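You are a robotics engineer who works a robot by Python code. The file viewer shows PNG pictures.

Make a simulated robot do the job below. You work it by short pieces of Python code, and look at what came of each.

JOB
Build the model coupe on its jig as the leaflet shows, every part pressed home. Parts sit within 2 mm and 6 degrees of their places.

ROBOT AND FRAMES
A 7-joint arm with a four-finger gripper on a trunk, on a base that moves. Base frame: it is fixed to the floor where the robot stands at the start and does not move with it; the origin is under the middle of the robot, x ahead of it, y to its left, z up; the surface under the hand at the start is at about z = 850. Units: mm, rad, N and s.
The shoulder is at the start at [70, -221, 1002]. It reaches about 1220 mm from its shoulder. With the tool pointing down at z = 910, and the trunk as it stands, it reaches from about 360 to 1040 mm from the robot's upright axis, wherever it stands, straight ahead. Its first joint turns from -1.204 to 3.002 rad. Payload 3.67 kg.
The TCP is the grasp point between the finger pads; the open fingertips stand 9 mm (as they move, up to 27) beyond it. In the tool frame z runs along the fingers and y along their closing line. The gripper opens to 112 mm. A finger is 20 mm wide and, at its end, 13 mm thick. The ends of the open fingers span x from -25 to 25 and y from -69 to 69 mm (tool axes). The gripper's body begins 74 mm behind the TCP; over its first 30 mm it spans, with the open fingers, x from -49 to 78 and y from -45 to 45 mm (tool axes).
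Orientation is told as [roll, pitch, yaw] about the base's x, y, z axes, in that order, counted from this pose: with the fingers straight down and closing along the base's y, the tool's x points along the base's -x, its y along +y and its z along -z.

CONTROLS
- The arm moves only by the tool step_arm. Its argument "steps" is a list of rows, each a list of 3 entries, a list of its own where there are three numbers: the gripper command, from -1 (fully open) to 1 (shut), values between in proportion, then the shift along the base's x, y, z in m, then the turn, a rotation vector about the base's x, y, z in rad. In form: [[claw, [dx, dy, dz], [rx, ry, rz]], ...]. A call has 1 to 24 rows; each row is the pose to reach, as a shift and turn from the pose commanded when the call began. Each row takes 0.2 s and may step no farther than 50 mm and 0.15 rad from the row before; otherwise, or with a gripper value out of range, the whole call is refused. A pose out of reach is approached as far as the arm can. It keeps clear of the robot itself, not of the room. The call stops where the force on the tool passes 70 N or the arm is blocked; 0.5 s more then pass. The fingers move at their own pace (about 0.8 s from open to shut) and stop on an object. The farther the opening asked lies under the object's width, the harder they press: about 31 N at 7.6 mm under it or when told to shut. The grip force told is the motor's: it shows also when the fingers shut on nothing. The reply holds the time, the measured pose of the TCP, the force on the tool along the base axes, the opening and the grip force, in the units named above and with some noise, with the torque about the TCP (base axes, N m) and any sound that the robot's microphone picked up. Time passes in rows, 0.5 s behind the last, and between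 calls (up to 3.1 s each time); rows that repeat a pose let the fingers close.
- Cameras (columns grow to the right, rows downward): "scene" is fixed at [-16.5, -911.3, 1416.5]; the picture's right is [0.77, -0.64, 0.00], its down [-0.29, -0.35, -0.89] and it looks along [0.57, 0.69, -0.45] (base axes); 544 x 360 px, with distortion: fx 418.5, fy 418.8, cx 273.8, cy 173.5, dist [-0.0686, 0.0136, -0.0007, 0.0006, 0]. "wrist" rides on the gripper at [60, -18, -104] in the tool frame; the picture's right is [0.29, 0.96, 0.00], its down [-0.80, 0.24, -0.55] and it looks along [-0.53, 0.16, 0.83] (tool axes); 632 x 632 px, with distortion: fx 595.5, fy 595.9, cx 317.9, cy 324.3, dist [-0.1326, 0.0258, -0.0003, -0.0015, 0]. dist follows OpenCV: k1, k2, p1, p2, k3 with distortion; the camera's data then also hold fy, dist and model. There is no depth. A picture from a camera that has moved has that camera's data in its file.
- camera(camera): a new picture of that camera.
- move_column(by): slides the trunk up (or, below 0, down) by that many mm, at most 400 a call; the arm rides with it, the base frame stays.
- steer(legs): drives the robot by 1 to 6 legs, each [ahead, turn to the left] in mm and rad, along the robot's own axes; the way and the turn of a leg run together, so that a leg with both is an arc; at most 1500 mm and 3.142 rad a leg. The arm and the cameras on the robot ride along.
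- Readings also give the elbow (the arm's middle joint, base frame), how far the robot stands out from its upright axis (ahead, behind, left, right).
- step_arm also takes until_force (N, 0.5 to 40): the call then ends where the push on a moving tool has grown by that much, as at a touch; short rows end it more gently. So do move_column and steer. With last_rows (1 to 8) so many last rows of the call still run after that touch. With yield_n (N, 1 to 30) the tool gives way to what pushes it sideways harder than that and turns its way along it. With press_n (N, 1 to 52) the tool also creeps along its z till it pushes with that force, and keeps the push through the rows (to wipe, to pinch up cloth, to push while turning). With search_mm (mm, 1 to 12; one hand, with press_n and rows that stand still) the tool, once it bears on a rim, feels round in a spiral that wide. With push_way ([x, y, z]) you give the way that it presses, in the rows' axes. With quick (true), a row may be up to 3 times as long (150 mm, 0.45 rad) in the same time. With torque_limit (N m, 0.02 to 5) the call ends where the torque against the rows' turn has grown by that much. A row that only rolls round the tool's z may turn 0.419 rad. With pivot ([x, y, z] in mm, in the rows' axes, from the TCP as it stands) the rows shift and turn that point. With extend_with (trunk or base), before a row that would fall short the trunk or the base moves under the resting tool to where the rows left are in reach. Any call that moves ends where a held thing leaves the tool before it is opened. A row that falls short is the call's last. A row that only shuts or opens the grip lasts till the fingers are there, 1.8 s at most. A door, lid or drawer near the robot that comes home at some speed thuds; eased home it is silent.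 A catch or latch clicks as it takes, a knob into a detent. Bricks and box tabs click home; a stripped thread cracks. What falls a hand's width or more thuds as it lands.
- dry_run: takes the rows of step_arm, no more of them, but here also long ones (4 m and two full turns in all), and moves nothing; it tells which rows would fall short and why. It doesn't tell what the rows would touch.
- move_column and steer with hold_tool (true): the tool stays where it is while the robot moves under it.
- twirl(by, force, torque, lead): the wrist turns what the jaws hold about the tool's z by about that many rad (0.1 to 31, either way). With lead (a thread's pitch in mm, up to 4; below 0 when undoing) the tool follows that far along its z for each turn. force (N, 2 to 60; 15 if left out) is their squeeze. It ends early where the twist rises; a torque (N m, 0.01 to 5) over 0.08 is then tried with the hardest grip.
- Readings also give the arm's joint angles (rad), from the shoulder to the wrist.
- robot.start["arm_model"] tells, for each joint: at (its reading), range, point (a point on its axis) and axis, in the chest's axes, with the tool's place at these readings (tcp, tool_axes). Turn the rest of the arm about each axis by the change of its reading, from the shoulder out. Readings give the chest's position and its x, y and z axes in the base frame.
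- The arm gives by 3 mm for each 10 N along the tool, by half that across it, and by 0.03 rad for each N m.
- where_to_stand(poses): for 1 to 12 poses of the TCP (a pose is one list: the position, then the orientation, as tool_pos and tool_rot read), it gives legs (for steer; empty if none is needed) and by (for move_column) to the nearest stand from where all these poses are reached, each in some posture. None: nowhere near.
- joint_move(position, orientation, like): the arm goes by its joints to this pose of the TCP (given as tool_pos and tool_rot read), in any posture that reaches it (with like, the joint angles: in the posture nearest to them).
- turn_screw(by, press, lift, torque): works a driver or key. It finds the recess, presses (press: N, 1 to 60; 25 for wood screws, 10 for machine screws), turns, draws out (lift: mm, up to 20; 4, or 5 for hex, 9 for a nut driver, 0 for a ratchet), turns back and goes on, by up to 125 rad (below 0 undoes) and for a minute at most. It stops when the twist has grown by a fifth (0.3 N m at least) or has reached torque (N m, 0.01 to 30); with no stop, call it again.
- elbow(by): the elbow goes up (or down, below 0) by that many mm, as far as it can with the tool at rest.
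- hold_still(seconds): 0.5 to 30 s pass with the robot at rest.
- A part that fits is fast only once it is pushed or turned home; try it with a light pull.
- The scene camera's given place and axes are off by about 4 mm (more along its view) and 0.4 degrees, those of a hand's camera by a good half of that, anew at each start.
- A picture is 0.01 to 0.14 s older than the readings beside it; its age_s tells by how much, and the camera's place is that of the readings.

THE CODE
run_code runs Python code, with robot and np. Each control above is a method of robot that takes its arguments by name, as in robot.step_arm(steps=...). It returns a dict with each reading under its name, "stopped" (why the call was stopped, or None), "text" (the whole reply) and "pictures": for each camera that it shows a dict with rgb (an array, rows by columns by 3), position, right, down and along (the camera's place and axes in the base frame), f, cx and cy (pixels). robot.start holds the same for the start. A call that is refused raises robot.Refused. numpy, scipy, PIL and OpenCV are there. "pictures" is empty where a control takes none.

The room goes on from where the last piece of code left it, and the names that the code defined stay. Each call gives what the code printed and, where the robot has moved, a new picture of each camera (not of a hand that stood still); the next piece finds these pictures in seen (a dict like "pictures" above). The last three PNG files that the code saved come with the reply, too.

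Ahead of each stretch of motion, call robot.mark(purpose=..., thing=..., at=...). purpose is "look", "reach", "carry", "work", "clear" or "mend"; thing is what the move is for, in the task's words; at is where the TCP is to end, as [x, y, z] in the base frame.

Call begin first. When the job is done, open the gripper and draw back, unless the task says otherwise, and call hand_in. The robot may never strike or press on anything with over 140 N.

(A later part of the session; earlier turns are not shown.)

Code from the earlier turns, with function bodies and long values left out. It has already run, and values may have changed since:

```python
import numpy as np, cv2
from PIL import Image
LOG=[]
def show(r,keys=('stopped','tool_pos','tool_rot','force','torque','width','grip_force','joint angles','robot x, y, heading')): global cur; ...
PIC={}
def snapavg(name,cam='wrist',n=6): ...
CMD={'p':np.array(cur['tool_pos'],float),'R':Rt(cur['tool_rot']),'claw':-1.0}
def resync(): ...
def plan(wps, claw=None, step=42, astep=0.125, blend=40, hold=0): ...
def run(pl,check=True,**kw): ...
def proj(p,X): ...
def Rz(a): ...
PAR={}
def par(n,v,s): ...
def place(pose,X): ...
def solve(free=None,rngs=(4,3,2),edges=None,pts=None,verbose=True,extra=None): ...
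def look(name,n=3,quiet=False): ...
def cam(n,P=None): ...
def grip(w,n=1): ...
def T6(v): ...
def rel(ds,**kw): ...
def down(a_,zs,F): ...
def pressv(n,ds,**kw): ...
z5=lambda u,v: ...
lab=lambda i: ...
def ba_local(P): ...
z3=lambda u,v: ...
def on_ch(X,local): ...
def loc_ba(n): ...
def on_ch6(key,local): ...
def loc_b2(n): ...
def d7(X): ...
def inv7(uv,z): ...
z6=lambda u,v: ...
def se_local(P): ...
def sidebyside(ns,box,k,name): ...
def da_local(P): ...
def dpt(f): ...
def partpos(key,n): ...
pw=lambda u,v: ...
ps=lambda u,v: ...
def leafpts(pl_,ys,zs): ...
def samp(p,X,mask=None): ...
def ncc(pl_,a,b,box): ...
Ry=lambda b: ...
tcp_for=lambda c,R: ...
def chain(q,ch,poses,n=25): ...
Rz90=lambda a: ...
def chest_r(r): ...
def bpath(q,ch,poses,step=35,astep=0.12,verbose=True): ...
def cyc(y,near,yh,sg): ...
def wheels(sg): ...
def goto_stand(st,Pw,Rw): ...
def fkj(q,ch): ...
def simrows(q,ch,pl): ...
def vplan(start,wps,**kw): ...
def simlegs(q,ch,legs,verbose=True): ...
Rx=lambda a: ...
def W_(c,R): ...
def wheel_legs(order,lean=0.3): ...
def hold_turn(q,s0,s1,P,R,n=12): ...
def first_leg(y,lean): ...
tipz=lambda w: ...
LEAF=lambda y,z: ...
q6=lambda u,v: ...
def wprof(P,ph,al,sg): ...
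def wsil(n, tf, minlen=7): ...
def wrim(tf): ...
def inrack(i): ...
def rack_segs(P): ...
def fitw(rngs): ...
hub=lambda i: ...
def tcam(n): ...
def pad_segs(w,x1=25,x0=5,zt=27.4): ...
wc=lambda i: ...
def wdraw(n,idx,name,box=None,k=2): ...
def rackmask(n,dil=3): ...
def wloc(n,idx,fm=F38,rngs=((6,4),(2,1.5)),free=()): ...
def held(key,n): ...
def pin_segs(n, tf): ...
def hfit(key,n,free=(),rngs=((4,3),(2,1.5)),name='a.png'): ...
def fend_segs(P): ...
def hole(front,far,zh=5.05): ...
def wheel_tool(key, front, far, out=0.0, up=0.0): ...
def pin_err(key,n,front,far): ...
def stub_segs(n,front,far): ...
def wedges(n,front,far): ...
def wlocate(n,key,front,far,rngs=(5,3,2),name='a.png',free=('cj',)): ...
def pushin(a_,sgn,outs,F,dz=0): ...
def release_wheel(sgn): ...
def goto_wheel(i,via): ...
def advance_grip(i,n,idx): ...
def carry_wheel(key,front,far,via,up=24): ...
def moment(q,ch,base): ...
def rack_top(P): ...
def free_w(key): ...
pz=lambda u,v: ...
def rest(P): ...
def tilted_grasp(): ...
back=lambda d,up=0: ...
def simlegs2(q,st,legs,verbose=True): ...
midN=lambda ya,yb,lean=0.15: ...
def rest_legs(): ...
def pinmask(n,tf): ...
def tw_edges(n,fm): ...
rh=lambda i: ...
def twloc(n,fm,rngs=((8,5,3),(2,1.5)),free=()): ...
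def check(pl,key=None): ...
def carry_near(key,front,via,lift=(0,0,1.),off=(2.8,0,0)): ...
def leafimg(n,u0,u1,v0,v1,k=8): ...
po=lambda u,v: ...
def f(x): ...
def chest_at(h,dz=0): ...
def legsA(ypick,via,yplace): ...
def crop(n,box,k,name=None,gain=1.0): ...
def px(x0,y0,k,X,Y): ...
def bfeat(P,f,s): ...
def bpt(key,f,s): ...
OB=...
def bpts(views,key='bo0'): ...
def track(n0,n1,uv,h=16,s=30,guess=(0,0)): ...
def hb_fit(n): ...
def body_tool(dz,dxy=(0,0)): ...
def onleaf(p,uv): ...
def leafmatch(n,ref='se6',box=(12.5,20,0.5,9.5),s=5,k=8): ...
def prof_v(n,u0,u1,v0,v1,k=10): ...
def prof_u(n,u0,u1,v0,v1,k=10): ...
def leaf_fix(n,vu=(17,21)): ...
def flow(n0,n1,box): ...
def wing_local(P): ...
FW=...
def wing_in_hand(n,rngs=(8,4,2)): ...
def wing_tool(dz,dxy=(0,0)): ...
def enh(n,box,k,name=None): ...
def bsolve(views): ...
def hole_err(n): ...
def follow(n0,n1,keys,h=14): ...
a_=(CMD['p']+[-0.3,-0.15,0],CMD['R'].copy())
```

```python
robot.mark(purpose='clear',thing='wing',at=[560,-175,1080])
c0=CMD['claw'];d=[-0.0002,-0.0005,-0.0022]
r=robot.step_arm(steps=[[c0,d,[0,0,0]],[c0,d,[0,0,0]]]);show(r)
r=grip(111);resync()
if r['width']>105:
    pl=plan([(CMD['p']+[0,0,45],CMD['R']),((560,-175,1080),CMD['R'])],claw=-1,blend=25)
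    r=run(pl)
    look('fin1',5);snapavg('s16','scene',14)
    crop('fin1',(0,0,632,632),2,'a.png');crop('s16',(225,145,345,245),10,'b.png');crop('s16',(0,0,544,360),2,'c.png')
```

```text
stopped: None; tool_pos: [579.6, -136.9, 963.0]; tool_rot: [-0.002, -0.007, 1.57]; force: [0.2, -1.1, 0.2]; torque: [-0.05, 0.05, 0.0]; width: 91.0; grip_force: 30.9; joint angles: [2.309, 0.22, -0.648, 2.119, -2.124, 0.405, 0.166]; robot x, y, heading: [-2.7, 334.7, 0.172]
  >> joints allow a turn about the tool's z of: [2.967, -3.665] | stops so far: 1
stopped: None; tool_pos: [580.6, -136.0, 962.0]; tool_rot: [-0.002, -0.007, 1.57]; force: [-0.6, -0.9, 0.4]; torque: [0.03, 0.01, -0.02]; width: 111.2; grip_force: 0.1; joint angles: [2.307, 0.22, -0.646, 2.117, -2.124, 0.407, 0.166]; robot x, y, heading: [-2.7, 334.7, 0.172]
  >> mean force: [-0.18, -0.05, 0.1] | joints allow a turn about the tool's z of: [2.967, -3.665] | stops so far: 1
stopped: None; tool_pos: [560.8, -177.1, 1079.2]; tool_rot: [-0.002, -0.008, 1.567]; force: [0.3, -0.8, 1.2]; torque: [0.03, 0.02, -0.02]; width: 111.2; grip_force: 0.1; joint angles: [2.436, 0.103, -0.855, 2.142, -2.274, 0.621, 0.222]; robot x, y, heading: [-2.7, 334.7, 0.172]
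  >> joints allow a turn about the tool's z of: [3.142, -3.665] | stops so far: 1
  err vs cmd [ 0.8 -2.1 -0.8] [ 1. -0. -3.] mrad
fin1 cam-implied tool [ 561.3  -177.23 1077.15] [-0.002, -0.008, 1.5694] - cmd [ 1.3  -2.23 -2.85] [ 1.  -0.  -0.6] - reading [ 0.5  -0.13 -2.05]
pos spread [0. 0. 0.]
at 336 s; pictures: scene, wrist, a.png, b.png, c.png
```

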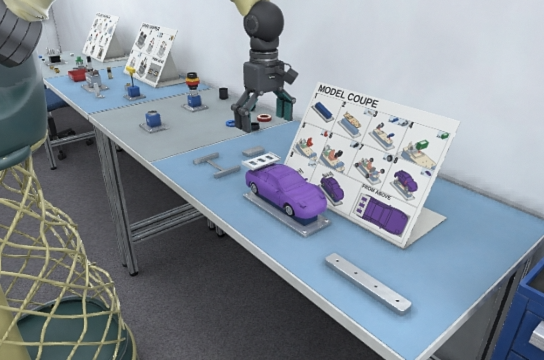

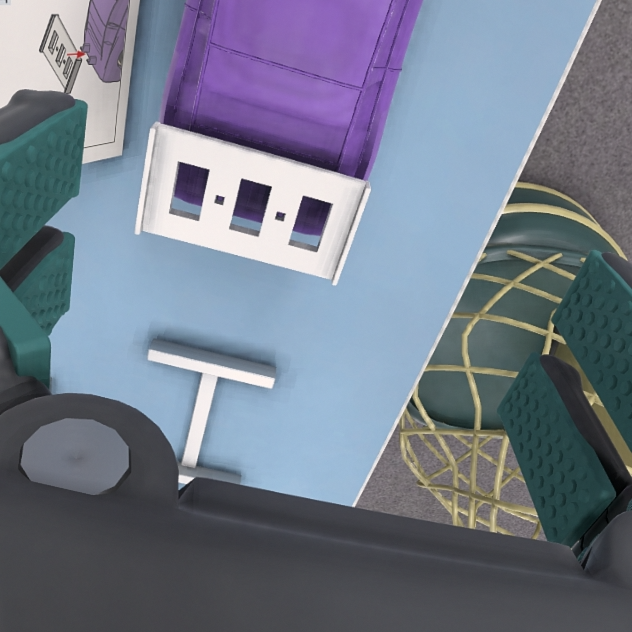

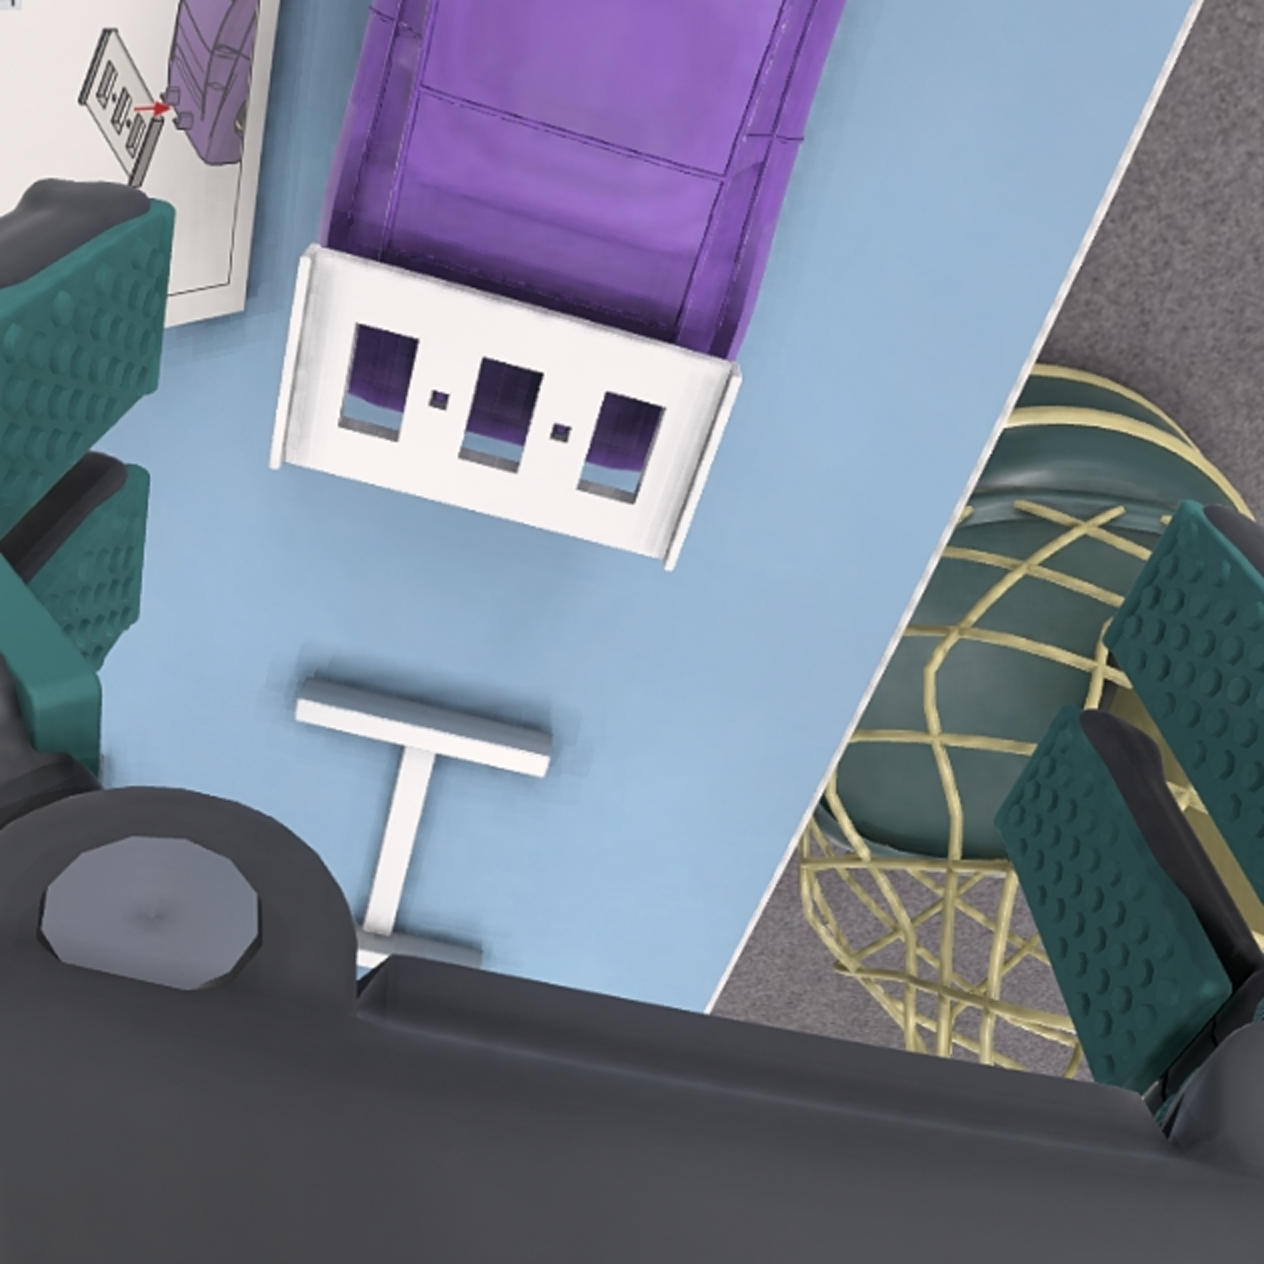

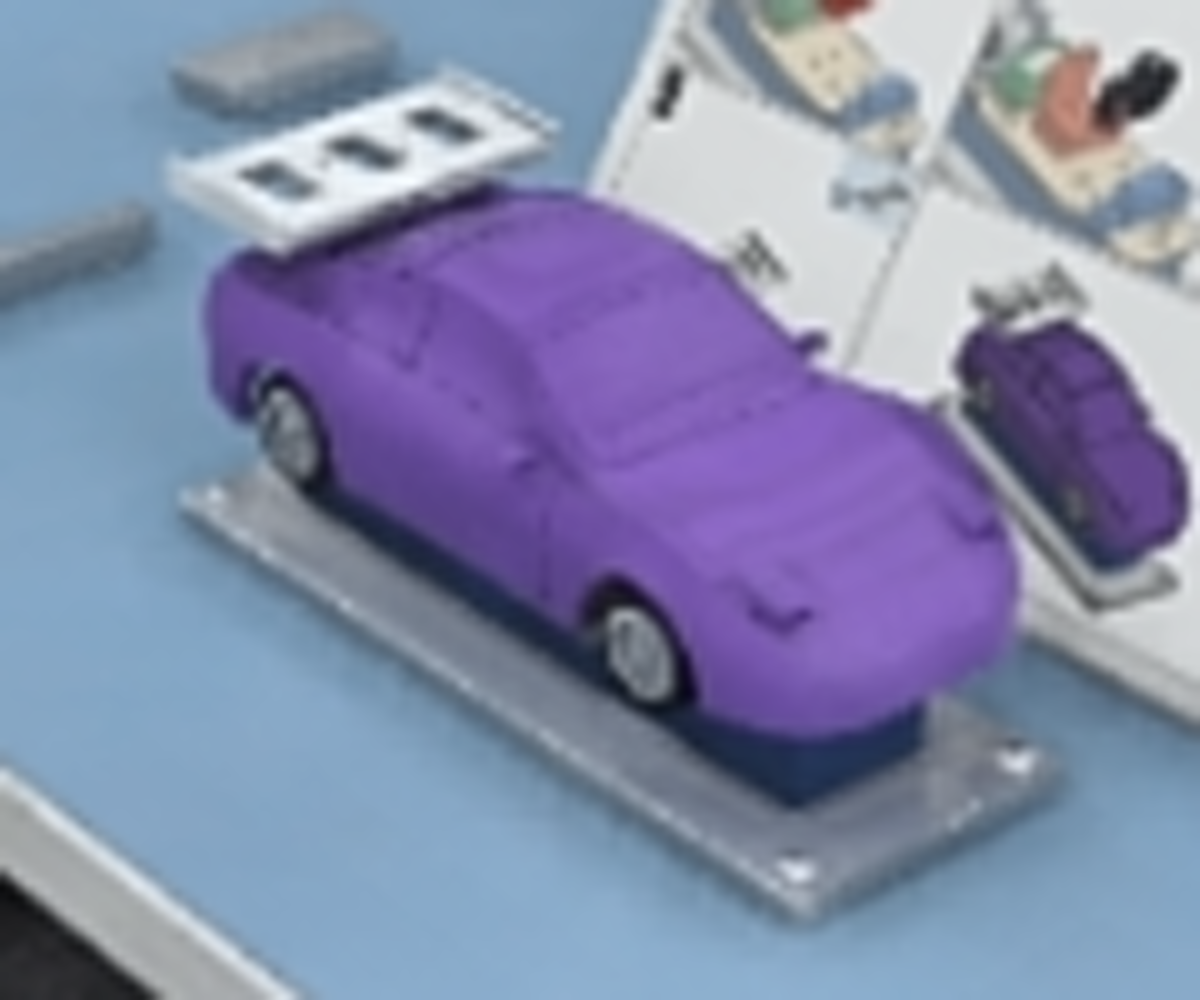

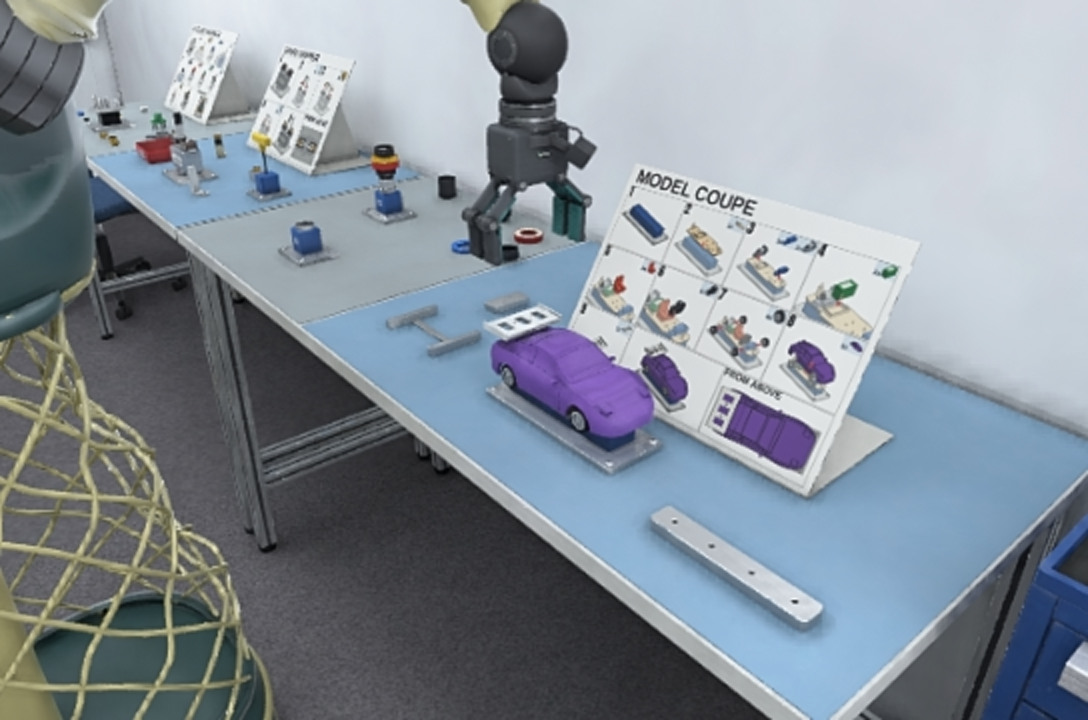

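```python
for nm,bx in (('tail',(243,170,250,182)),('nose',(315,205,330,218)),('front hub',(286,207,292,214)),('jig',(300,228,310,238))): print(nm,'px vs pressed-down state',np.round(flow('s14','s16',bx),2))
print('front hub vs before the body',np.round(flow('s9','s16',(286,207,292,214)),2))
b_=PAR['bo1j'];par('wi1j',np.r_[place(b_,[-94.9,0,59.3]),b_[3]+np.pi/2,0,0][[0,1,2,4,5,3]],[2,2,2,.03,.03,.03])
wj=lambda P:(lambda t,R:t+wing_local(P)@R.T)(*T6(P['wi1j']))
solve(free=['wi1j'],rngs=(5,2),edges=[('fin1',wj,[*range(21),22,24],FW,1.5)],pts=[])
print('wing in car frame',Rz(b_[3]).T@(PAR['wi1j'][:3]-b_[:3]),'tilt/yaw deg',np.degrees(PAR['wi1j'][3:]-[0,0,b_[3]+np.pi/2]))
print([l for r_i in LOG[-32:] for l in r_i['text'].split('\n') if l.startswith('heard')])
s0=robot.start['pictures']['scene']['rgb']
Image.fromarray(np.vstack([cv2.resize(s0[10:340,60:500],None,fx=2.4,fy=2.4,interpolation=cv2.INTER_CUBIC),cv2.resize(PIC['s16']['rgb'][10:340,60:500],None,fx=2.4,fy=2.4,interpolation=cv2.INTER_CUBIC)])).save('a.png')
```

```text
tail px vs pressed-down state [0.09 0.77]
nose px vs pressed-down state [0.03 0.01]
front hub px vs pressed-down state [-0.01 -0.03]
jig px vs pressed-down state [-0.02 -0.02]
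front hub vs before the body [ 0.06 -0.07]
edges [('fin1', 304, 0.14)]
wi1j [580.81, -137.37, 953.09, -0.0, 0.0, -0.0] +- [0.028, 0.092, 0.201, 0.005, 0.006, 0.002]
wing in car frame [-94.61   0.52  58.36] tilt/yaw deg [-0.23  0.26 -0.07]
['heard: snap', 'heard: snap', 'heard: snap']
at 336 s; pictures: a.png
```

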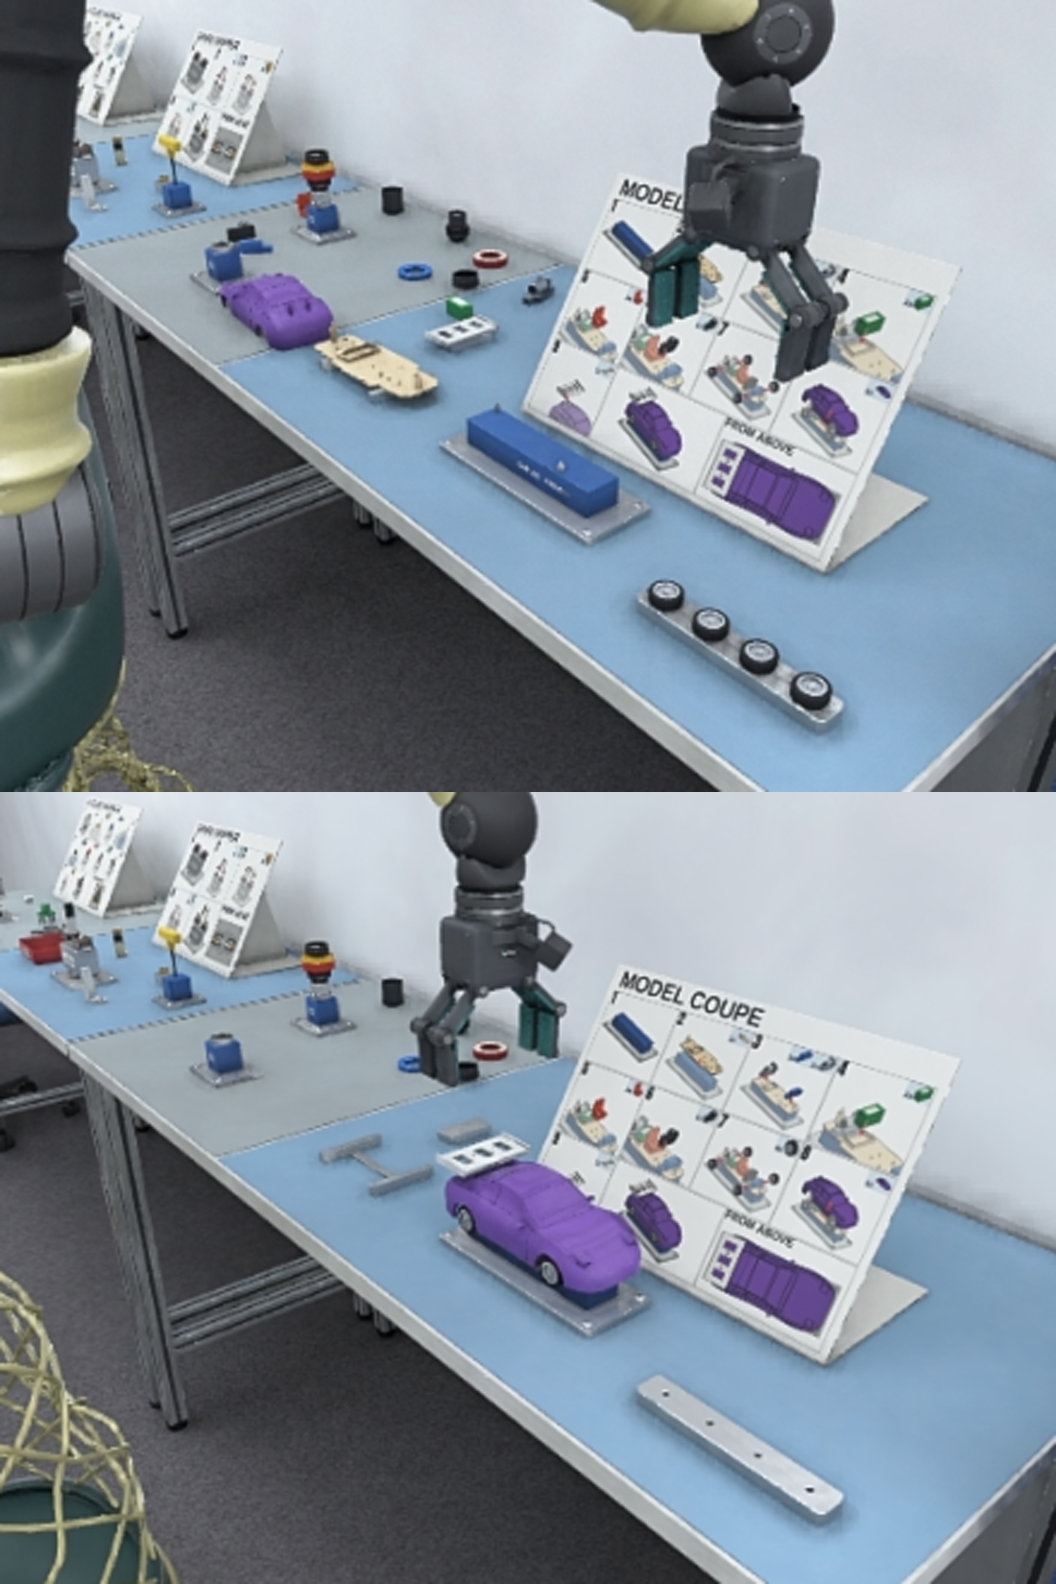

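Request:
hand_in()

```text
Handed in.
```

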